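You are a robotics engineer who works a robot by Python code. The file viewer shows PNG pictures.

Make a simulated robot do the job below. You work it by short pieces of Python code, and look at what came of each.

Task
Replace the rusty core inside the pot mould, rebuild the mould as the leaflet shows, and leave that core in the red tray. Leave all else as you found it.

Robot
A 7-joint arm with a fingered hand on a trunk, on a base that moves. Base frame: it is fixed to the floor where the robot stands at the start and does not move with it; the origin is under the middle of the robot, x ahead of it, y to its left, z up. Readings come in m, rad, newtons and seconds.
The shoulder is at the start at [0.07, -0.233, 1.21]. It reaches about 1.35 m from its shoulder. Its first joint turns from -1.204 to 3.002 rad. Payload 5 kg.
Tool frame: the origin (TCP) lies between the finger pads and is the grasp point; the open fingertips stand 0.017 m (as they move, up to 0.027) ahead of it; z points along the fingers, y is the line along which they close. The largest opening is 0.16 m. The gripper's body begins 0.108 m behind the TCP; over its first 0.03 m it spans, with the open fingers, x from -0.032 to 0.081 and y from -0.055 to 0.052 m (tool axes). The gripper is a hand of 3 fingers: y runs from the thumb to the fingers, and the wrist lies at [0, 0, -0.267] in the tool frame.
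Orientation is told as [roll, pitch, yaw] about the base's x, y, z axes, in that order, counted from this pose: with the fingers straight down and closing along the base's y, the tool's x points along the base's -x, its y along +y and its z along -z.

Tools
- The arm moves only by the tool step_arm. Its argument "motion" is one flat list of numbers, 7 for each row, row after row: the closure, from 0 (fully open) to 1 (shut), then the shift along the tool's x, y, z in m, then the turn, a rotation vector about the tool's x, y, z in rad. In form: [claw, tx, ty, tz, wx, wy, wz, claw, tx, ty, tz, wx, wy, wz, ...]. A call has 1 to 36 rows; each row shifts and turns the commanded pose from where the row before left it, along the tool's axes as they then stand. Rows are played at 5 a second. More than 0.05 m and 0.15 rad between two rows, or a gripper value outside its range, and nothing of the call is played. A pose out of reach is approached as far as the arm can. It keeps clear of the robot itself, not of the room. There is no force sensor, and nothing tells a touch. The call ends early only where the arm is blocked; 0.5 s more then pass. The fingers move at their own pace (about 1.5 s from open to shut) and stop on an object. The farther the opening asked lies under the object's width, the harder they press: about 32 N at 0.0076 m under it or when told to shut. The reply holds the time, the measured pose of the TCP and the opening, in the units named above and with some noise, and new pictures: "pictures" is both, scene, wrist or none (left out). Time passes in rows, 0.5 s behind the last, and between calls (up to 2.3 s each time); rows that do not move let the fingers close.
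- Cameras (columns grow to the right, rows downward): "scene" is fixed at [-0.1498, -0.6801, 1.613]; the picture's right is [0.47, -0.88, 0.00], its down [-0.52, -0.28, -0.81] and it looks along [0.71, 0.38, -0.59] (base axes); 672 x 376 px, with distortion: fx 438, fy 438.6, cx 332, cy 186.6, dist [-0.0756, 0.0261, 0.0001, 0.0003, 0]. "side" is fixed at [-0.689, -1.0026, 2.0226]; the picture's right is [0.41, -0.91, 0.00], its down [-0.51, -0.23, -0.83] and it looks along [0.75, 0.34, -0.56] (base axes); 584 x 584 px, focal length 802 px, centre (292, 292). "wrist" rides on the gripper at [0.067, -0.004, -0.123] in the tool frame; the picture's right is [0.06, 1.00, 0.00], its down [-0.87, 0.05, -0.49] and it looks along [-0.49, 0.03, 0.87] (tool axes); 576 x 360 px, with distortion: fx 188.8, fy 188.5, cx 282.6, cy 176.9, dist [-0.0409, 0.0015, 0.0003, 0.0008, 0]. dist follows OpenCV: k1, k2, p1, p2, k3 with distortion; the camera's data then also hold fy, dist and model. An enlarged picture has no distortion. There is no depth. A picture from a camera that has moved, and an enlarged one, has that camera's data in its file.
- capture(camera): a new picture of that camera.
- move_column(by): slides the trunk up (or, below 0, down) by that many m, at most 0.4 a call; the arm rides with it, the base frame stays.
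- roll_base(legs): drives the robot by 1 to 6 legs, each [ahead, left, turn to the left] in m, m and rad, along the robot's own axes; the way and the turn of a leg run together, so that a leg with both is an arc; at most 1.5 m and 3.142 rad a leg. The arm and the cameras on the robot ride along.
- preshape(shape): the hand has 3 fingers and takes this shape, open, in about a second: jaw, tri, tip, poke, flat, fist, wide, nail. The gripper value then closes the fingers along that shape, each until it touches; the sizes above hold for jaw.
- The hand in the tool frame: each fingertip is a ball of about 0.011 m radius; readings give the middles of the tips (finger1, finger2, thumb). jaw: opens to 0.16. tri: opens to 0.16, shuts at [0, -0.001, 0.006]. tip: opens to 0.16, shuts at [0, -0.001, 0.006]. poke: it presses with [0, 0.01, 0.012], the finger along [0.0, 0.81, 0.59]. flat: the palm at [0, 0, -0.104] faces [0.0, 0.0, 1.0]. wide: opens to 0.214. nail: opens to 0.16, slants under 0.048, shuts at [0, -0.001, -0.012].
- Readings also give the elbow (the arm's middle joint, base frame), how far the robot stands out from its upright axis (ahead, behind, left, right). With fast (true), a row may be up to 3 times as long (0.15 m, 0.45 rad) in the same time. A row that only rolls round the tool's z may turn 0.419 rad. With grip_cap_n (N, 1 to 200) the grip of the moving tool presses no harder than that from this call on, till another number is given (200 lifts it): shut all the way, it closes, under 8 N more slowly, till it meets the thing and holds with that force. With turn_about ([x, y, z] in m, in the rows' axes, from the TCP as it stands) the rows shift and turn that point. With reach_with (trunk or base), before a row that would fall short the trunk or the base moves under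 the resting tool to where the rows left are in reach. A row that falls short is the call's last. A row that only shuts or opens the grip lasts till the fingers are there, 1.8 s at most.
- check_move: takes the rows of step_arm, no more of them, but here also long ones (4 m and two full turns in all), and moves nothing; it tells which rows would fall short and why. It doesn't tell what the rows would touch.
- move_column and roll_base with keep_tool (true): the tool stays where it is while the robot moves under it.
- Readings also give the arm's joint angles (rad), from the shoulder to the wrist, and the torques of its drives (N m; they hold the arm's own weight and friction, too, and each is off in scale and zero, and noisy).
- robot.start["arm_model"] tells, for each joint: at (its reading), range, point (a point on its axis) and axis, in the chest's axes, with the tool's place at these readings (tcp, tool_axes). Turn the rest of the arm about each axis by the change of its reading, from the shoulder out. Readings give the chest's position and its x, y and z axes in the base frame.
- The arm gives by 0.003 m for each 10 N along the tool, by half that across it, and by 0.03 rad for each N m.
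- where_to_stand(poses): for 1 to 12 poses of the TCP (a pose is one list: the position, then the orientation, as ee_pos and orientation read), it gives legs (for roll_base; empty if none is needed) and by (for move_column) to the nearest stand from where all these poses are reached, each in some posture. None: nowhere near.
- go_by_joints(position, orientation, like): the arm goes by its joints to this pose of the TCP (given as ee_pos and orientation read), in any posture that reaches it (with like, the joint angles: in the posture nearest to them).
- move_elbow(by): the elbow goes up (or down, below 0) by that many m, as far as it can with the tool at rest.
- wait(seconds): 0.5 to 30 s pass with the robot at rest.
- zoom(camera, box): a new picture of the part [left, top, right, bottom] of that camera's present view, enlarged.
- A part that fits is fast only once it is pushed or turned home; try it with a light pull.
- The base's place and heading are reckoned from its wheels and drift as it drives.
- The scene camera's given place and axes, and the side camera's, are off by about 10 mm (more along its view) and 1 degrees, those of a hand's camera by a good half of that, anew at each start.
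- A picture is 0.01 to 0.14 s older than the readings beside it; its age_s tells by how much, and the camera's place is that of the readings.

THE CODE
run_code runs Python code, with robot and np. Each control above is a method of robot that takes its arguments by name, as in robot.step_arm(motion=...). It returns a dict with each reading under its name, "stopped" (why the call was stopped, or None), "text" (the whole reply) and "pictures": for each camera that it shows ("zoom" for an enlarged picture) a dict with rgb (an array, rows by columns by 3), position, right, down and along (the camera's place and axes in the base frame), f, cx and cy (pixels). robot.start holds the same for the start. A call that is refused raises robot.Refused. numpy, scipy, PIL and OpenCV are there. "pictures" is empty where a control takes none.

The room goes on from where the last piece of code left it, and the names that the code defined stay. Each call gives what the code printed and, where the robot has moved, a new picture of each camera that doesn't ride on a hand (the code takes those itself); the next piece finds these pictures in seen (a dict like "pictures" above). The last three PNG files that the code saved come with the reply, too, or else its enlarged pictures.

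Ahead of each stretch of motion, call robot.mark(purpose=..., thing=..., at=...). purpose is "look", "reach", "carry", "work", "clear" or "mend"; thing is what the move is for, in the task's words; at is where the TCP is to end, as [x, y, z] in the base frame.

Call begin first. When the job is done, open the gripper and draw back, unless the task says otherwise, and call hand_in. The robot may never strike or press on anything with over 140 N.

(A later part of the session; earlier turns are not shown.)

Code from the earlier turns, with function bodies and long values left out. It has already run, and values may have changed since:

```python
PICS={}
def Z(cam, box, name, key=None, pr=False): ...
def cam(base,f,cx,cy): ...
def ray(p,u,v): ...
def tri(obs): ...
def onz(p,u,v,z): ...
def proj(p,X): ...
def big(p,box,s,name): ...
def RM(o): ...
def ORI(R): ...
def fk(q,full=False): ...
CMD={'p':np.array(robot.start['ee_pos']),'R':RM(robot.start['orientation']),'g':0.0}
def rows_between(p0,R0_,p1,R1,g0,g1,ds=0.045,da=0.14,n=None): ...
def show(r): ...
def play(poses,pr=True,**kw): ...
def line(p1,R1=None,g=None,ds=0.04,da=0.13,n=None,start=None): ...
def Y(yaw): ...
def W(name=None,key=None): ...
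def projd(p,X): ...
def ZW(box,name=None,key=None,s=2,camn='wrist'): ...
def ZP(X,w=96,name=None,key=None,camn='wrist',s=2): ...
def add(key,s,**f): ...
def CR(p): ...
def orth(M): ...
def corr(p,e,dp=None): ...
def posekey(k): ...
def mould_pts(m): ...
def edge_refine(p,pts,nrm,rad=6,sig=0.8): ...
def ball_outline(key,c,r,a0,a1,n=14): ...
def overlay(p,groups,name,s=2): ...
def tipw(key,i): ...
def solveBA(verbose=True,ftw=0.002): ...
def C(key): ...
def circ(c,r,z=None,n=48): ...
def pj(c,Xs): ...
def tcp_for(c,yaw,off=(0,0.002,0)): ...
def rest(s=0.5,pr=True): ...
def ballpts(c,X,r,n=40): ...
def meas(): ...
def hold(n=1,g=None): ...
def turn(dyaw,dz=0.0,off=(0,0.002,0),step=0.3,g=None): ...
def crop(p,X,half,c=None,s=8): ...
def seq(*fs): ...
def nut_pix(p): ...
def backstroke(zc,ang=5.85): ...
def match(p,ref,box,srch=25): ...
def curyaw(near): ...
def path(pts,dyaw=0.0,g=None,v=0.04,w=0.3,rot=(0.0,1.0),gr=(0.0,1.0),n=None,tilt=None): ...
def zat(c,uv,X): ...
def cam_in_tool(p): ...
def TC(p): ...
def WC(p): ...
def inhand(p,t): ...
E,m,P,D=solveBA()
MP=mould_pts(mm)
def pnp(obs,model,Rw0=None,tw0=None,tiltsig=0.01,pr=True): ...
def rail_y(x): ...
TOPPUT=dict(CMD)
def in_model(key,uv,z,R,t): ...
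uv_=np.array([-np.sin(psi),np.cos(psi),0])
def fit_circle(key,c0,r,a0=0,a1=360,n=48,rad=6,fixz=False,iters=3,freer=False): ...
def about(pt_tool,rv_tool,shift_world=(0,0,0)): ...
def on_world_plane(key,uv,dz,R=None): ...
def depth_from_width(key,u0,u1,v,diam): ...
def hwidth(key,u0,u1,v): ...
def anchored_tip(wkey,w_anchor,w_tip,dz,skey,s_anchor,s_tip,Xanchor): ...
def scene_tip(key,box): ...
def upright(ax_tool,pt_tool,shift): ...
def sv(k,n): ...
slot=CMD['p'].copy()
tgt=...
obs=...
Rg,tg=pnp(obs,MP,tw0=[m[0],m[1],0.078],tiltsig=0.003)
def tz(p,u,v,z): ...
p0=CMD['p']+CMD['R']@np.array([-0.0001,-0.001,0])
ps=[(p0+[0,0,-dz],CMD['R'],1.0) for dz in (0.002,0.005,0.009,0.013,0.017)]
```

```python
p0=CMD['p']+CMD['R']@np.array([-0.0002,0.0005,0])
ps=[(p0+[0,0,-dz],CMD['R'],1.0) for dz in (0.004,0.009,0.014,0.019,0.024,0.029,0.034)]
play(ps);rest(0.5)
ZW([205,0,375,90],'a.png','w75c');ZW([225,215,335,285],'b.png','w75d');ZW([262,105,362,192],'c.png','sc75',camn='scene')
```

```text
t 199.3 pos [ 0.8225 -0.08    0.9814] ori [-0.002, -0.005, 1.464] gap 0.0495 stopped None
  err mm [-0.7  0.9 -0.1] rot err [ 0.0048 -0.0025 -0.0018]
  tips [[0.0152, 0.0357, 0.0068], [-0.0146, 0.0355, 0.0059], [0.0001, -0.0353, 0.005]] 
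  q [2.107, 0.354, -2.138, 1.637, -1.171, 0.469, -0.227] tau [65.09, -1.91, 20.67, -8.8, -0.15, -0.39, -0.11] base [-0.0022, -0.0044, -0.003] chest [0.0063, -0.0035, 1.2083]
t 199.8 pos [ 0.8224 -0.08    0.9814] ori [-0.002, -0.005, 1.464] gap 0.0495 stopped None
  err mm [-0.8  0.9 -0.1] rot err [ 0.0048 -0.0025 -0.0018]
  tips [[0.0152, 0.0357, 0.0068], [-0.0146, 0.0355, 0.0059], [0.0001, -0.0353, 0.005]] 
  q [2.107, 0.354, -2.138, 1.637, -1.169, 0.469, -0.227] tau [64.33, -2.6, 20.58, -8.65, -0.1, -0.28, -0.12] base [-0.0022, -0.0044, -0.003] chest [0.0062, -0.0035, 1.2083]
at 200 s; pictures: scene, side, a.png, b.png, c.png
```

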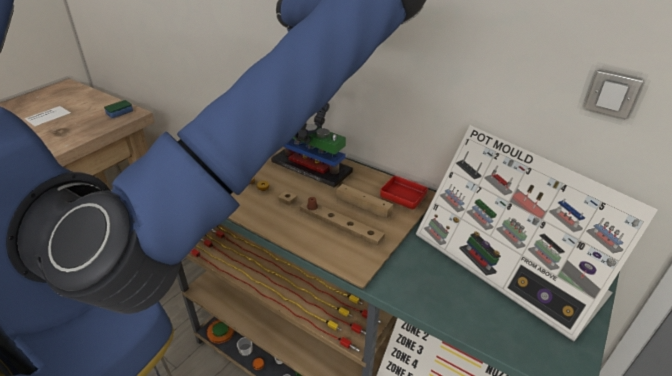

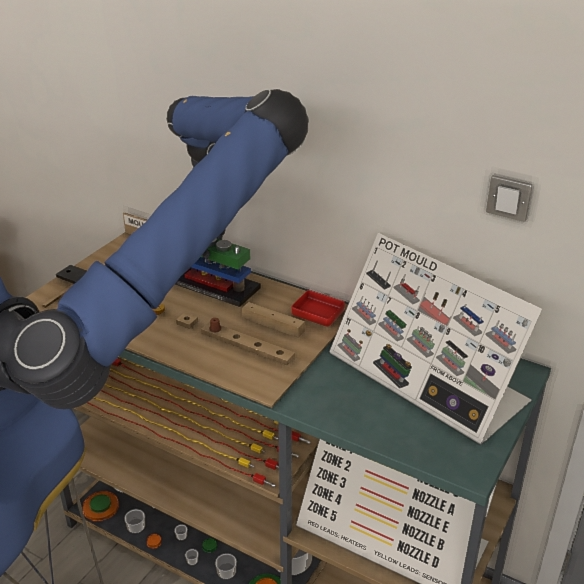

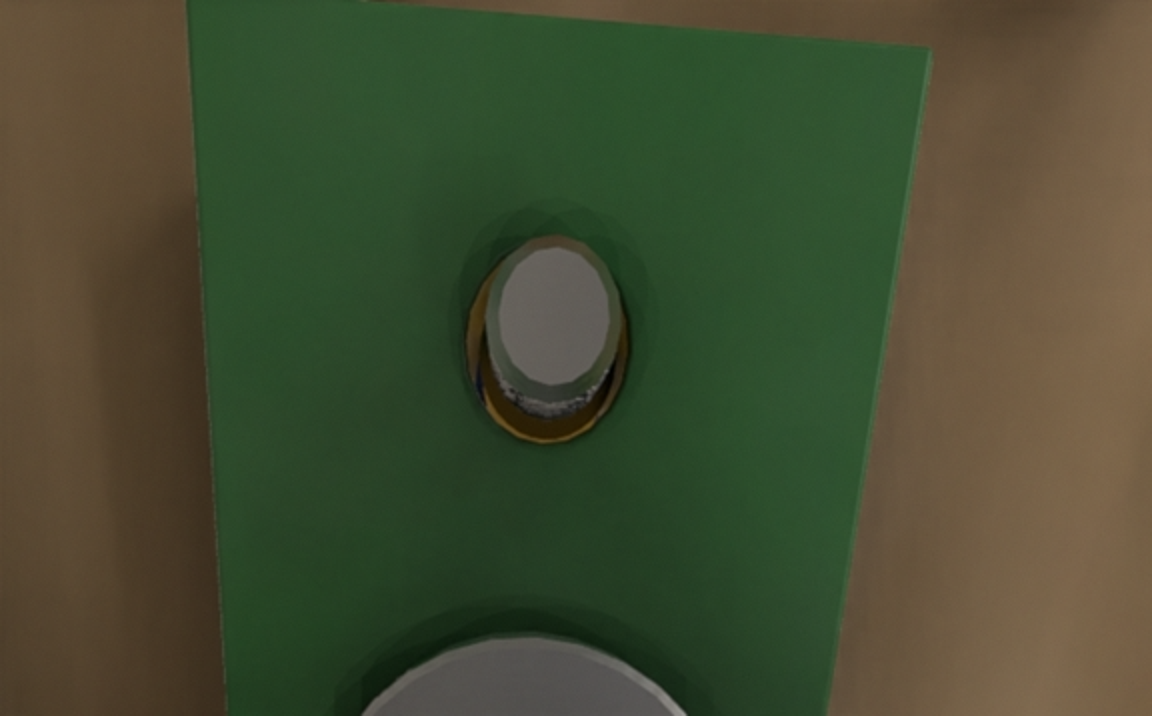

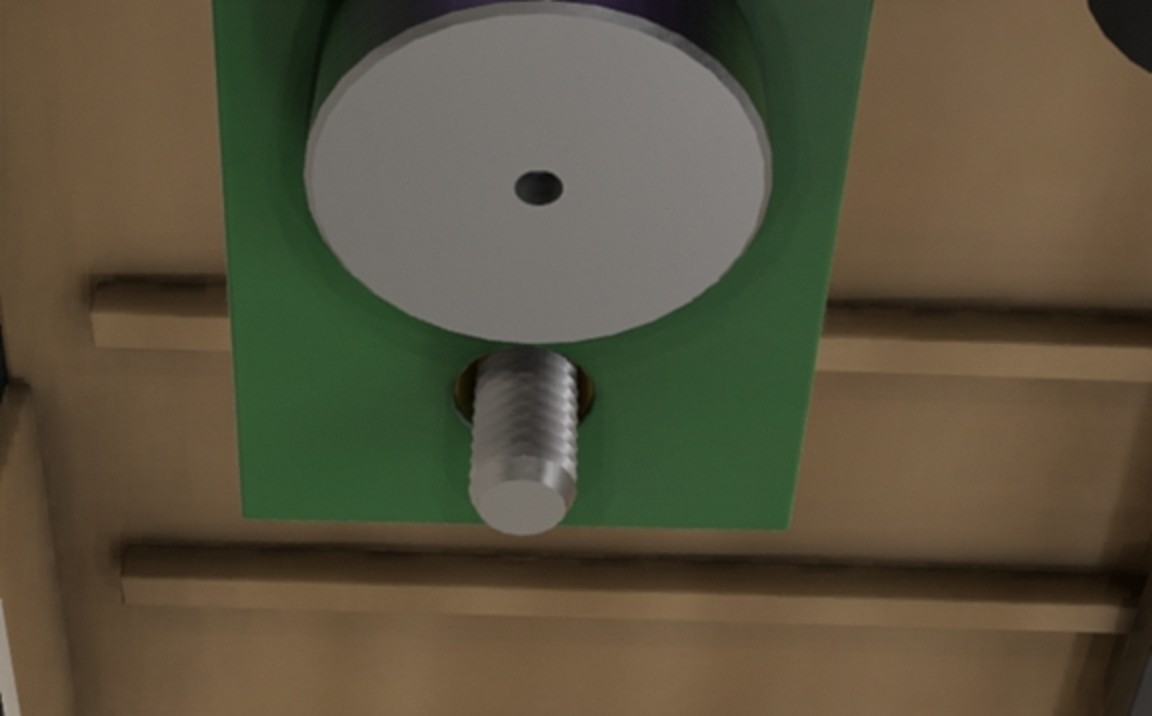

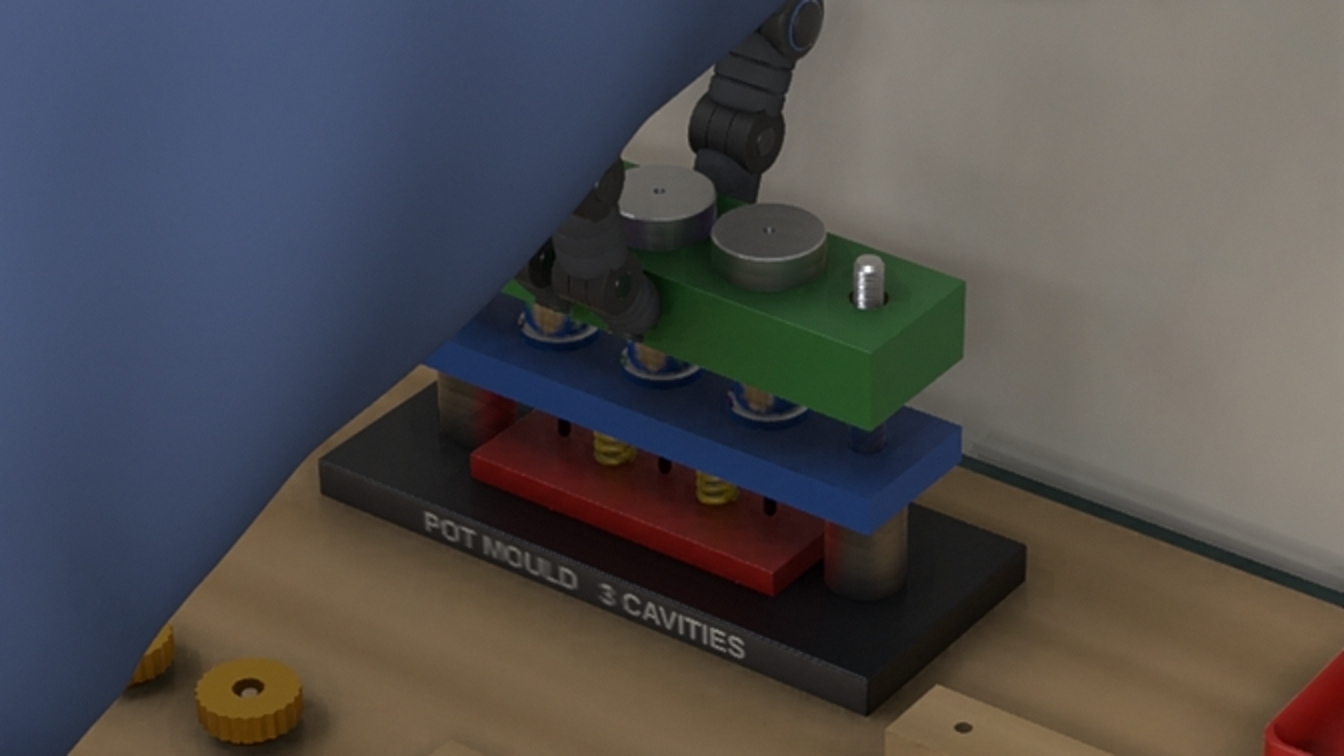

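```python
p0=CMD['p'].copy()
ps=[(np.array([p0[0]-0.0002,p0[1],z]),CMD['R'],1.0) for z in (0.977,0.972,0.967,0.962,0.958,0.955,0.9530,0.9518)]
play(ps);rest(0.5)
ZW([205,0,375,90],'a.png','w76c');ZW([262,105,362,192],'c.png','sc76',camn='scene');sv('sc34','b.png')
```

```text
t 201.6 pos [ 0.8221 -0.0808  0.9552] ori [-0.001, -0.005, 1.463] gap 0.0499 stopped None
  err mm [-0.9  0.1  3.4] rot err [ 0.0049 -0.0015 -0.0028]
  tips [[0.0152, 0.0355, 0.0061], [-0.0157, 0.0351, 0.0058], [0.0004, -0.0371, 0.0046]] 
  q [2.073, 0.354, -2.145, 1.642, -1.148, 0.436, -0.216] tau [58.96, -4.09, 18.58, -5.41, -0.14, 0.02, -0.07] base [-0.0022, -0.0044, -0.003] chest [0.0066, -0.0021, 1.2095]
t 202.1 pos [ 0.822  -0.0808  0.9552] ori [-0.001, -0.003, 1.463] gap 0.0499 stopped None
  err mm [-1.   0.1  3.4] rot err [ 0.0029 -0.0013 -0.0028]
  tips [[0.0152, 0.0355, 0.0061], [-0.0157, 0.0351, 0.0058], [0.0004, -0.0371, 0.0046]] 
  q [2.073, 0.354, -2.145, 1.642, -1.148, 0.436, -0.216] tau [60.17, -4.25, 18.61, -6.57, 0.03, 0.08, -0.25] base [-0.0022, -0.0044, -0.003] chest [0.0065, -0.0022, 1.2095]
at 202 s; pictures: scene, side, a.png, c.png, b.png
```

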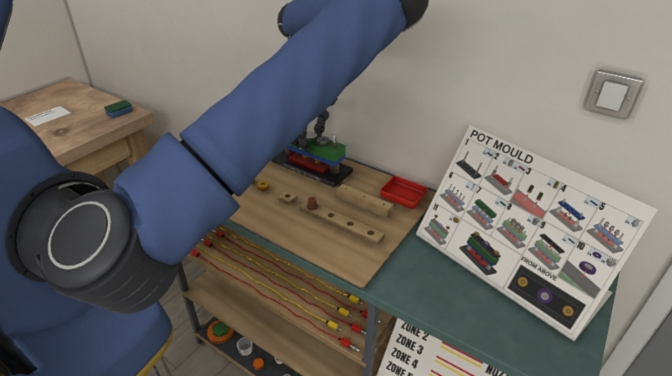

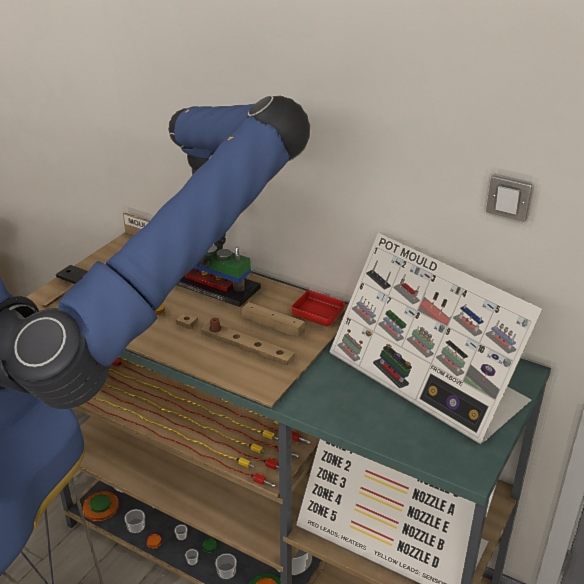

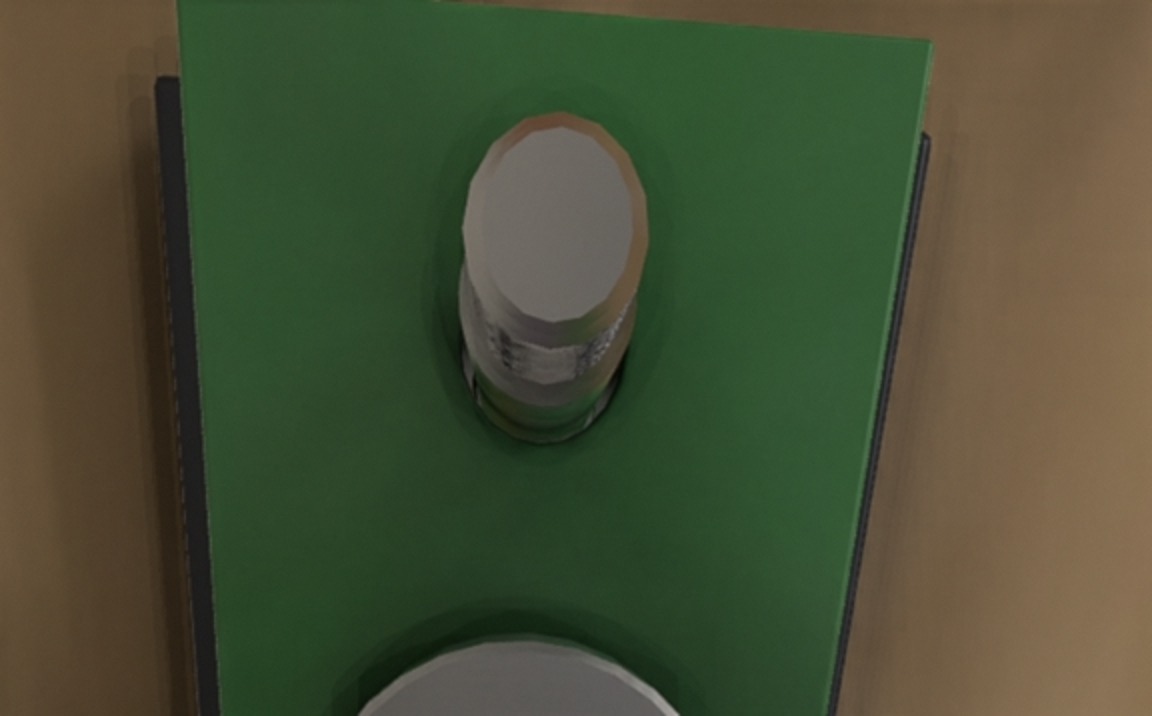

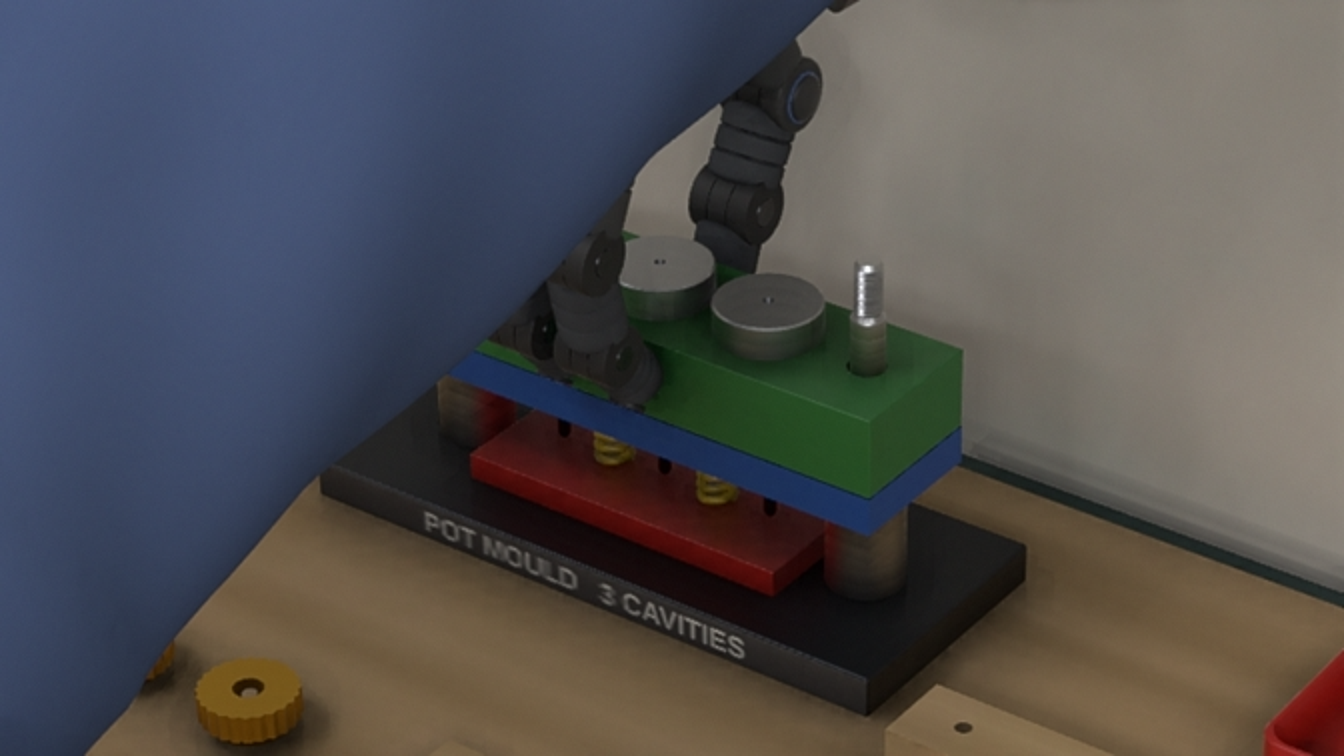

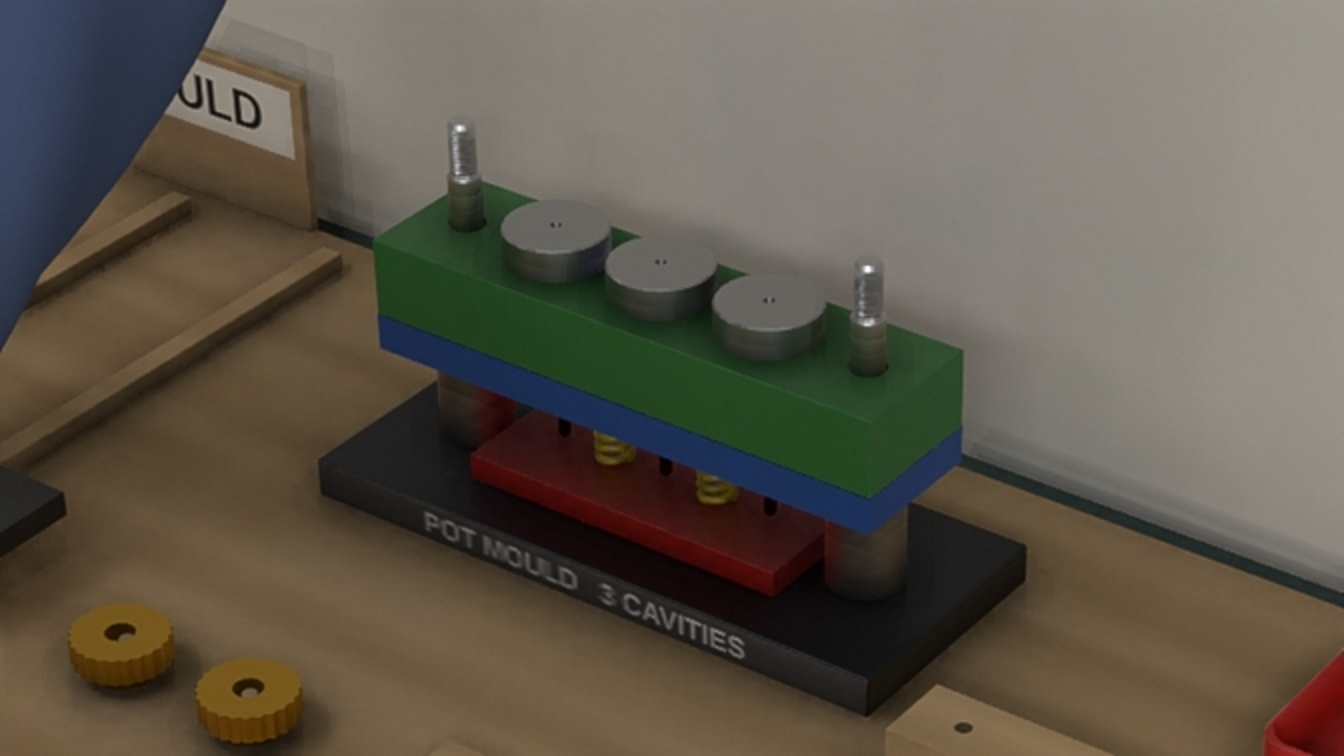

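```python
c0=CMD['p'].copy()
robot.mark(purpose='clear',thing='green plate of the mould',at=(c0+[0,0,0.002]).tolist())
play([(c0+[0,0,0.002],CMD['R'],0.55)])
hov=TOPPUT['p']+[0,0,0.045]
robot.mark(purpose='reach',thing='top plate of the mould',at=TOPPUT['p'].tolist())
ps=path([c0+[0,0,.04],c0+[-0.01,0.01,.095],[0.73,0.12,1.03],hov+[0,0,.04],hov],dyaw=ORI(TOPPUT['R'])[2]-ORI(CMD['R'])[2],g=0.5,v=0.04)
print(np.array([p for p,_,_ in ps]).round(3))
play(ps);rest(0.5)
ZW([205,0,375,90],'a.png','w77c');ZW([225,200,335,270],'b.png','w77d');ZW([262,105,362,192],'c.png','sc77',camn='scene')
```

```text
t 202.8 pos [ 0.8219 -0.0811  0.9552] ori [-0.003, -0.003, 1.463] gap 0.0552 stopped None
  err mm [-1.1 -0.2  1.4] rot err [ 0.0027 -0.0033 -0.0028]
  tips [[0.0148, 0.0385, 0.0063], [-0.0151, 0.0383, 0.0051], [0.0004, -0.0399, 0.0057]] 
  q [2.073, 0.354, -2.145, 1.642, -1.148, 0.435, -0.218] tau [54.24, -3.06, 15.35, -5.39, -0.19, -0.36, -0.06] base [-0.0022, -0.0044, -0.003] chest [0.0059, -0.0039, 1.2095]
[[ 0.823 -0.081  0.967]
 [ 0.822 -0.08   0.987]
 [ 0.819 -0.077  1.012]
 [ 0.81  -0.062  1.034]
 [ 0.796 -0.032  1.04 ]
 [ 0.782  0.001  1.04 ]
 [ 0.767  0.035  1.037]
 [ 0.752  0.069  1.033]
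 [ 0.737  0.103  1.025]
 [ 0.723  0.133  1.013]
 [ 0.71   0.159  0.997]
 [ 0.7    0.179  0.977]
 [ 0.694  0.192  0.956]
 [ 0.691  0.198  0.937]
 [ 0.69   0.199  0.924]]
t 206.3 pos [0.6898 0.1987 0.9236] ori [0.001, -0.001, 1.463] gap 0.0784 stopped None
  err mm [-0.2 -0.2 -0.1] rot err [ 0.0011  0.0009 -0.0008]
  tips [[0.0148, 0.0491, 0.0059], [-0.0154, 0.0503, 0.0058], [0.0, -0.0509, 0.0052]] 
  q [2.005, -0.003, -1.965, 1.672, -1.136, 0.387, 0.213] tau [51.82, 4.29, 16.34, -5.19, -0.27, -0.26, -0.17] base [-0.0022, -0.0044, -0.003] chest [0.0054, -0.0018, 1.2099]
t 206.8 pos [0.6903 0.1987 0.9235] ori [-0.001, -0.003, 1.463] gap 0.0784 stopped None
  err mm [ 0.3 -0.2 -0.2] rot err [ 0.0029 -0.0013 -0.0008]
  tips [[0.0148, 0.0491, 0.0059], [-0.0154, 0.0503, 0.0058], [0.0, -0.0509, 0.0052]] 
  q [2.004, -0.003, -1.965, 1.672, -1.134, 0.386, 0.213] tau [52.92, 5.27, 16.27, -5.26, -0.05, -0.3, -0.1] base [-0.0022, -0.0044, -0.003] chest [0.0052, -0.0017, 1.2099]
at 207 s; pictures: scene, side, a.png, b.png, c.png
```

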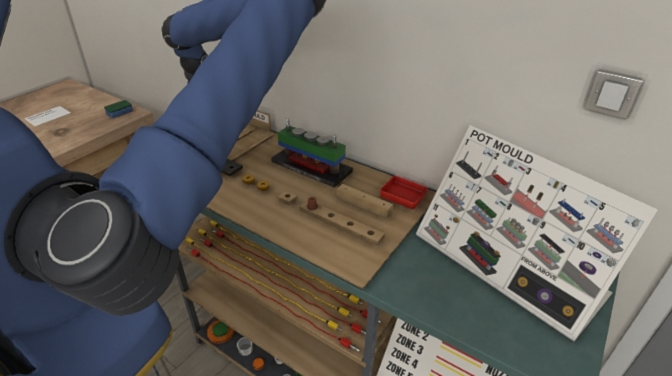

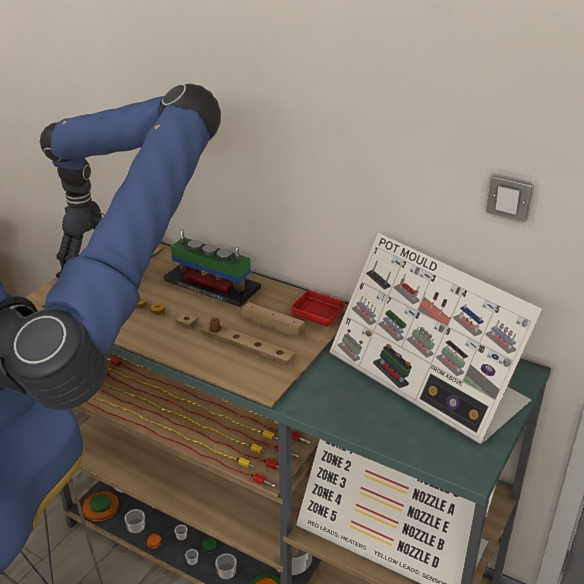

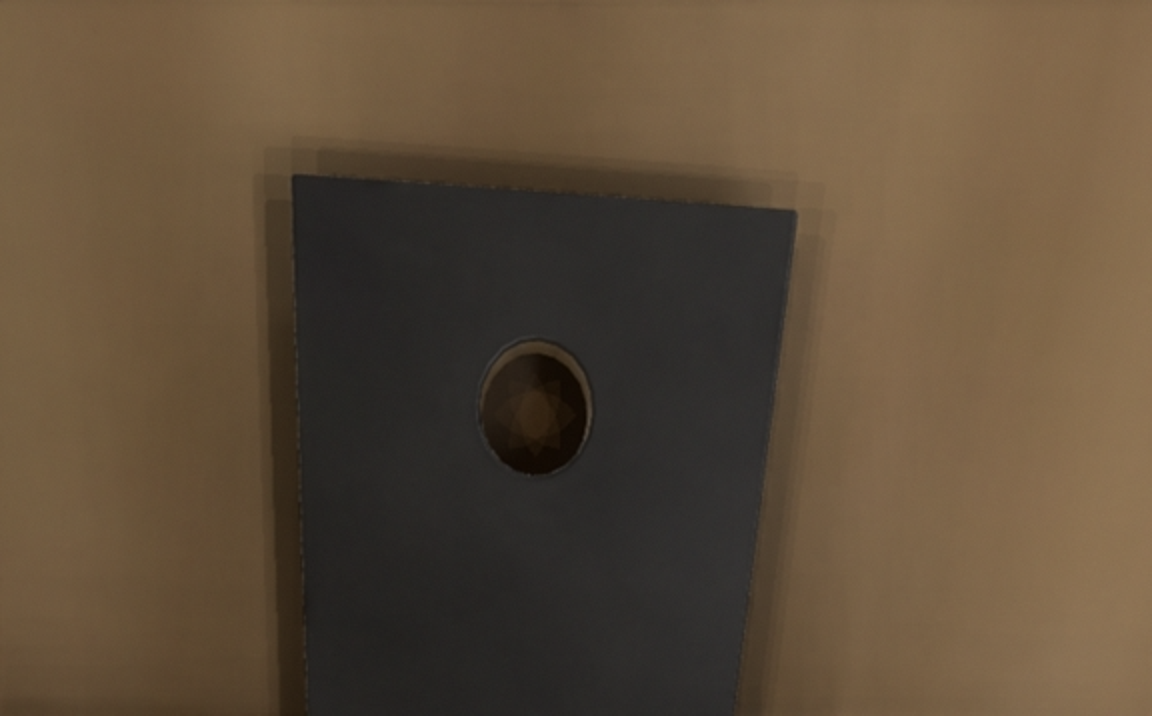

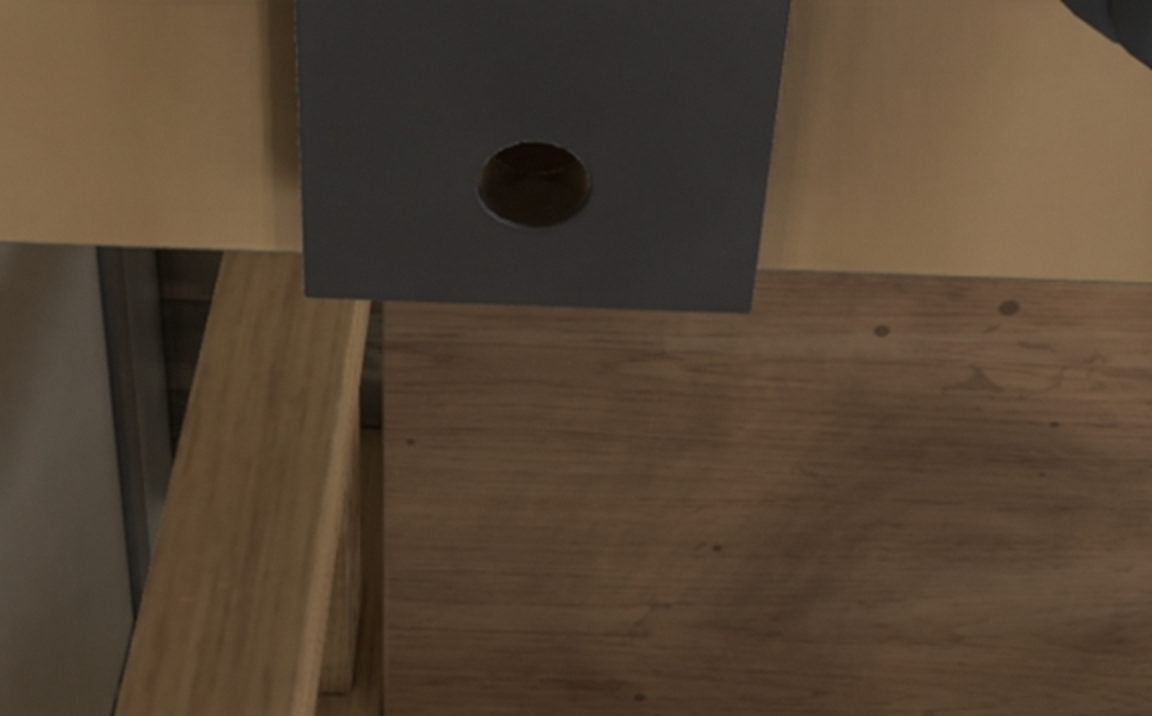

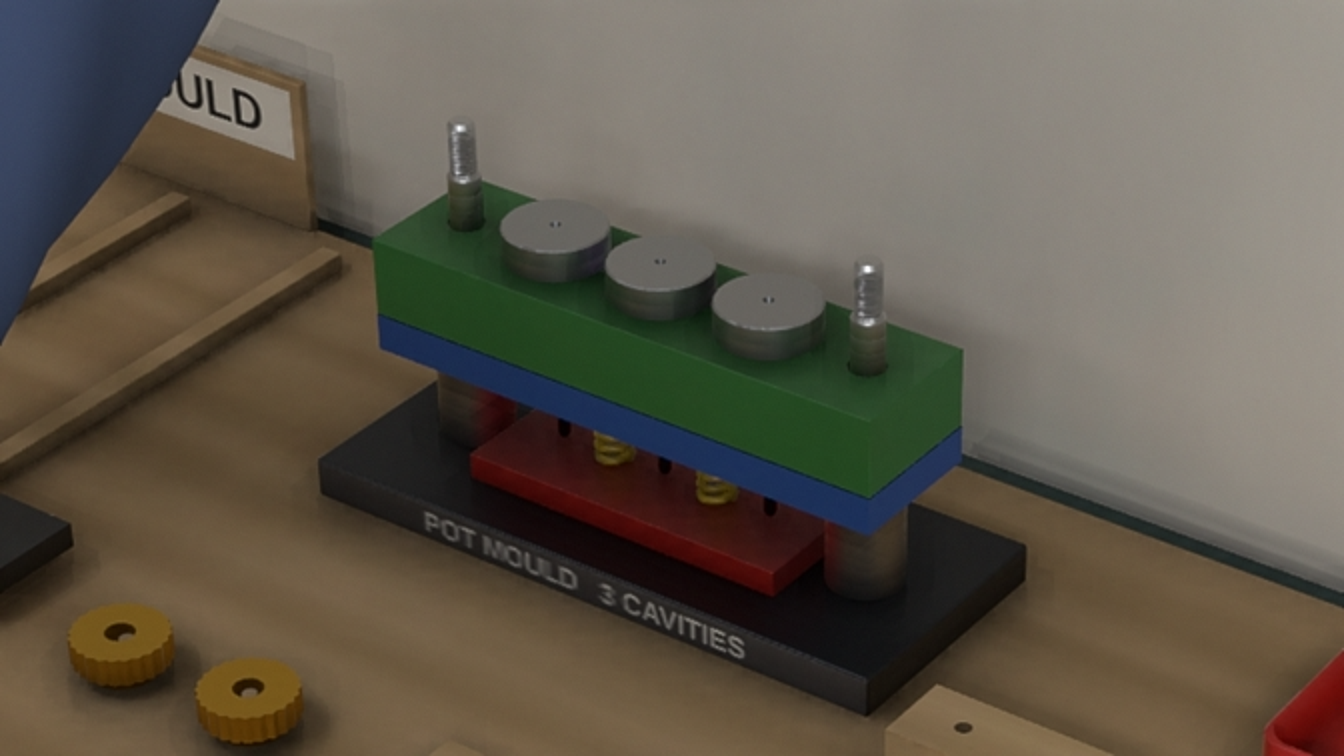

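```python
obs=[('w77c','tp_br',(293,174)),('w77c','tp_fr',(797,211)),('w77d','tp_bl',(306,297)),('w77d','tp_fl',(751,313))]
Rt_,tt_=pnp(obs,MP,tw0=[0.69,0.1989,0.878-0.9822],tiltsig=0.004)
print('top centre in tool',Rt_@np.array([0,0,0.9822])+tt_);print(Rt_)
print({k:(np.round(PICS[k]['cmd']['p'],4),PICS[k]['state']['ee_pos']) for k in ['w32c','w33c','w35c','w36c']})
sv('w32c','a.png');sv('w33c','b.png');sv('w33d','c.png')
```

```text
pnp: offset from prior (as seen from the command) mm [ 0.35 -0.82  0.55] rot mrad [-1.   0.5 -1. ] res px [ 0.3  0.1 -0.2 -0.2  0.4  0.3 -0.5 -0.1]
top centre in tool [ 0.0008 -0.0004  0.0452]
[[ 0.0004 -1.     -0.001 ]
 [-1.     -0.0004 -0.0004]
 [ 0.0004  0.001  -1.    ]]
{'w32c': (array([ 0.8224, -0.0813,  0.9843]), [0.8236, -0.0819, 0.9838]), 'w33c': (array([ 0.8224, -0.0813,  1.0003]), [0.8218, -0.0808, 1.0005]), 'w35c': (array([0.69  , 0.1989, 0.8787]), [0.6919, 0.199, 0.8805]), 'w36c': (array([0.69  , 0.1989, 0.8787]), [0.692, 0.1986, 0.8807])}
at 207 s; pictures: a.png, b.png, c.png
```

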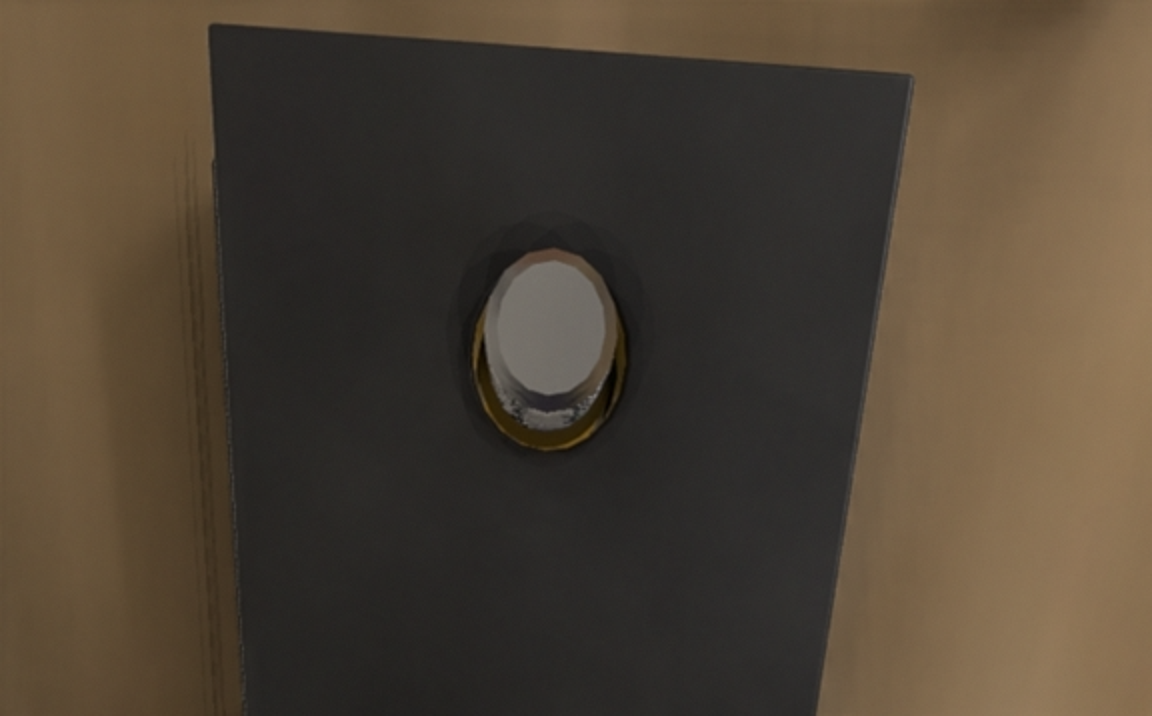

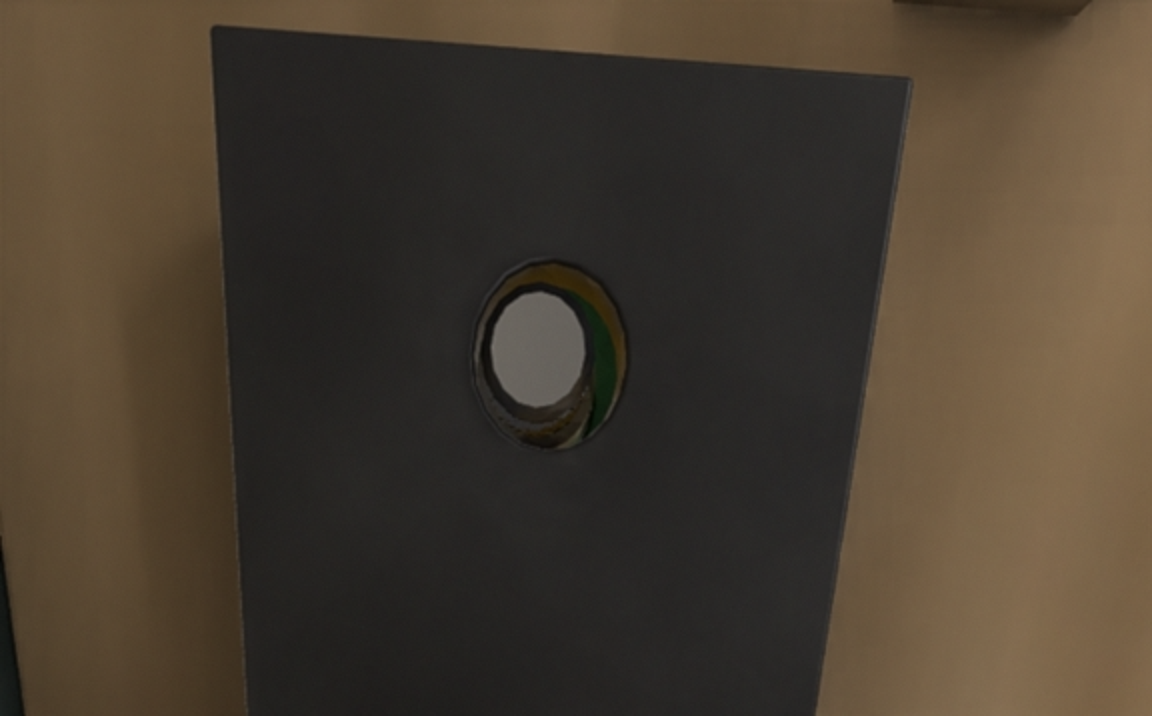

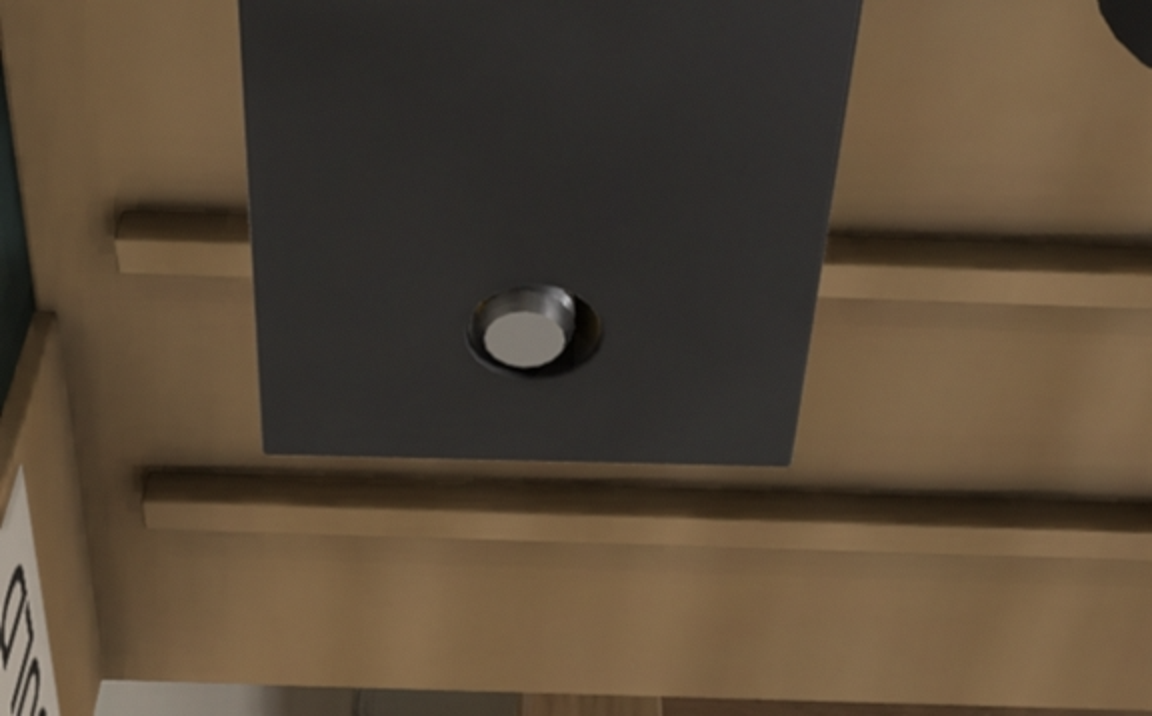

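```python
tgt=CMD['p']+CMD['R']@np.array([0.0005,-0.0008,0.0438])
robot.mark(purpose='reach',thing='top plate of the mould',at=tgt.tolist())
play(seq(lambda:path([tgt],g=0.55,v=0.02),lambda:hold(1,1.0)),grip_cap_n=30)
rest(0.5)
ZW([205,0,375,90],'a.png','w78c');ZW([225,215,335,285],'b.png','w78d');W('c.png','w78')
```

```text
t 209.2 pos [0.6907 0.1996 0.8806] ori [0.0, -0.002, 1.464] gap 0.0505 stopped None
  err mm [-0.   1.3  0.7] rot err [ 0.002  -0.0002  0.0002]
  tips [[0.0145, 0.0357, 0.0058], [-0.0151, 0.0366, 0.0056], [-0.0001, -0.0358, 0.0052]] 
  q [1.95, -0.012, -1.99, 1.667, -1.115, 0.332, 0.213] tau [53.3, 4.15, 17.15, -4.22, -0.12, -0.04, -0.16] base [-0.0022, -0.0044, -0.003] chest [0.0054, -0.0017, 1.2099]
t 209.7 pos [0.6906 0.1997 0.8807] ori [0.0, -0.003, 1.462] gap 0.0505 stopped None
  err mm [-0.1  1.4  0.8] rot err [ 0.003  -0.0003 -0.0018]
  tips [[0.0145, 0.0357, 0.0058], [-0.0151, 0.0366, 0.0056], [-0.0001, -0.0358, 0.0052]] 
  q [1.95, -0.012, -1.99, 1.667, -1.115, 0.332, 0.213] tau [55.05, 4.6, 17.39, -4.47, -0.16, -0.29, -0.08] base [-0.0022, -0.0044, -0.003] chest [0.0054, -0.0017, 1.2099]
at 210 s; pictures: scene, side, a.png, b.png, c.png
```

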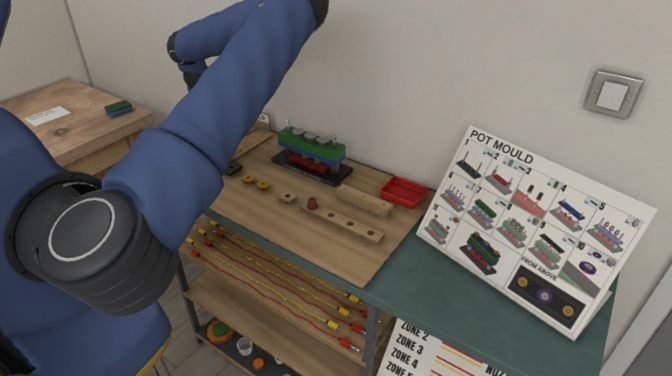

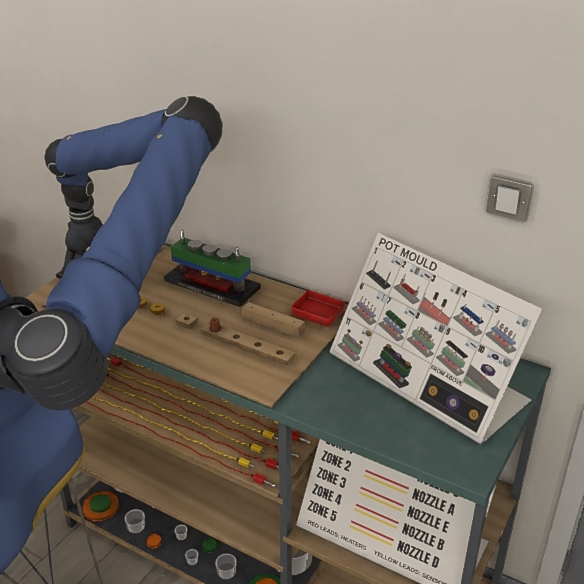

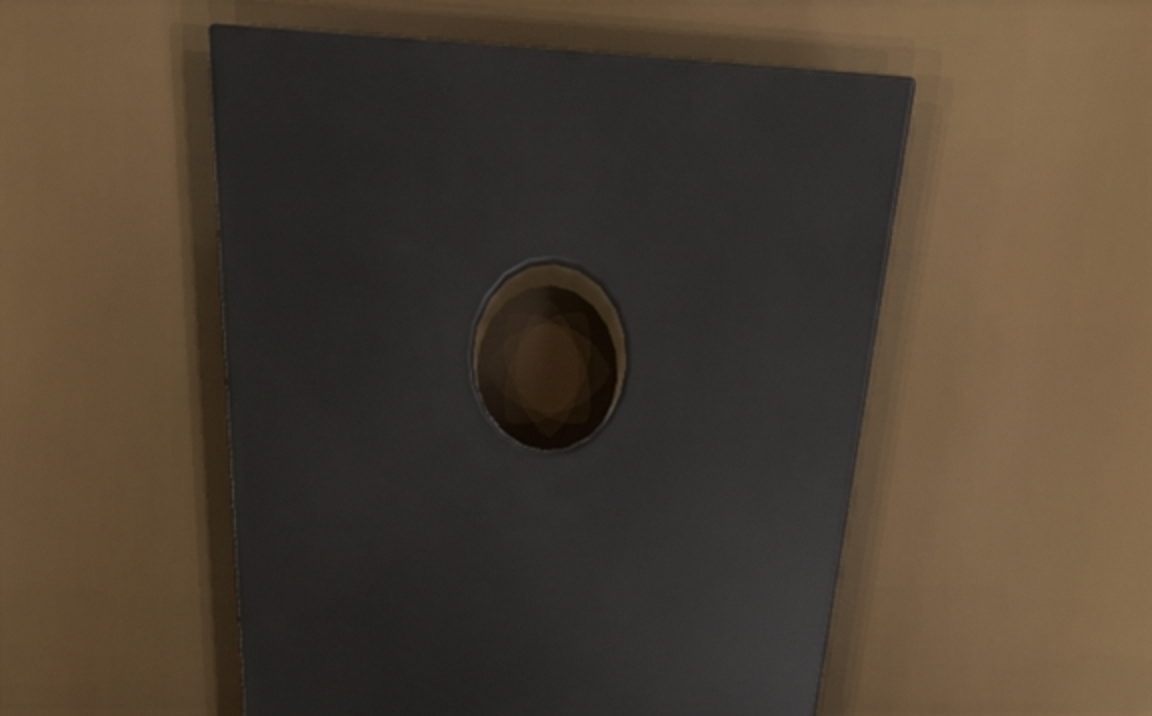

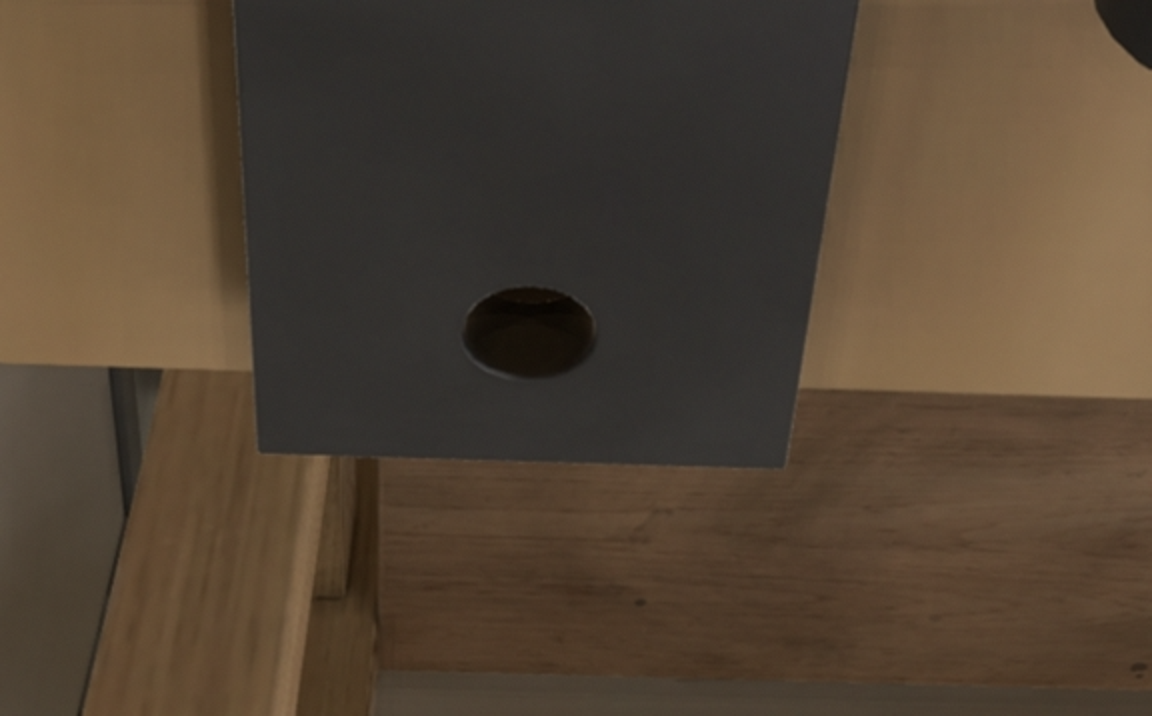

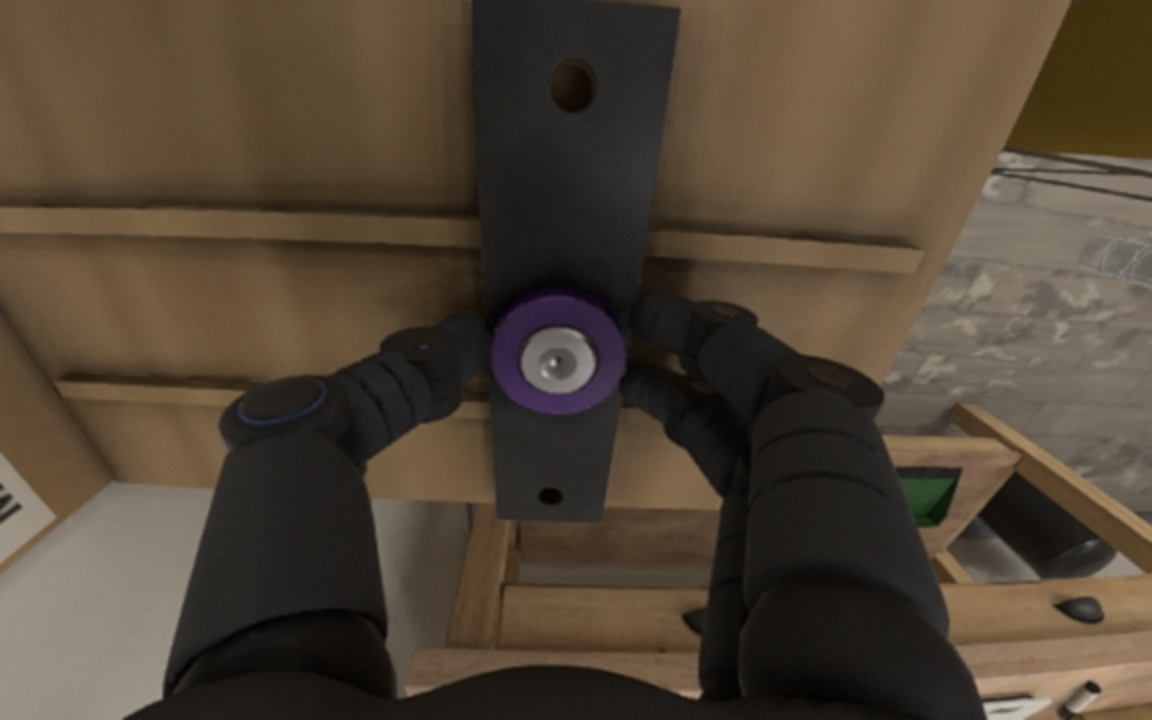

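```python
slot=CMD['p'].copy()
tgt=np.array([0.8231,-0.0812,1.019])
ps=path([slot+[0,0,.03],slot+[0.0,-0.005,.14],[0.75,0.07,1.065],tgt+[-0.008,0.018,.04],tgt],dyaw=0.001,v=0.035)
print(len(ps));print(np.array([p for p,_,_ in ps]).round(3))
robot.mark(purpose='carry',thing='top plate of the mould',at=[float(tgt[0]),float(tgt[1]),0.9843])
play(ps);rest(0.6)
ZW([205,0,375,90],'a.png','w79c');ZW([225,215,335,285],'b.png','w79d');ZW([262,85,362,172],'c.png','sc79',camn='scene')
```

```text
18
[[ 0.691  0.198  0.891]
 [ 0.691  0.198  0.907]
 [ 0.691  0.197  0.928]
 [ 0.691  0.196  0.952]
 [ 0.691  0.194  0.979]
 [ 0.696  0.183  1.005]
 [ 0.706  0.163  1.027]
 [ 0.718  0.136  1.041]
 [ 0.732  0.108  1.05 ]
 [ 0.746  0.079  1.057]
 [ 0.76   0.05   1.061]
 [ 0.774  0.021  1.062]
 [ 0.787 -0.005  1.061]
 [ 0.798 -0.029  1.058]
 [ 0.808 -0.05   1.05 ]
 [ 0.816 -0.065  1.04 ]
 [ 0.821 -0.076  1.029]
 [ 0.823 -0.081  1.019]]
t 213.8 pos [ 0.822  -0.0814  1.0198] ori [0.0, -0.003, 1.462] gap 0.0502 stopped None
  err mm [-1.1 -0.2  0.8] rot err [ 0.003  -0.0003 -0.0028]
  tips [[0.0145, 0.0357, 0.0058], [-0.0151, 0.0366, 0.0056], [-0.0001, -0.0358, 0.0052]] 
  q [2.149, 0.351, -2.128, 1.623, -1.204, 0.513, -0.246] tau [57.64, -4.01, 16.73, -7.23, -0.33, -0.25, -0.11] base [-0.0022, -0.0044, -0.003] chest [0.0059, -0.0026, 1.21]
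t 214.4 pos [ 0.8222 -0.0813  1.0198] ori [-0.001, -0.003, 1.462] gap 0.0502 stopped None
  err mm [-0.9 -0.1  0.8] rot err [ 0.0029 -0.0013 -0.0028]
  tips [[0.0145, 0.0357, 0.0058], [-0.0151, 0.0366, 0.0056], [-0.0001, -0.0358, 0.0052]] 
  q [2.149, 0.351, -2.128, 1.623, -1.204, 0.513, -0.246] tau [57.82, -3.15, 17.19, -8.09, -0.19, -0.37, -0.18] base [-0.0022, -0.0044, -0.003] chest [0.0058, -0.0025, 1.21]
at 214 s; pictures: scene, side, a.png, b.png, c.png
```

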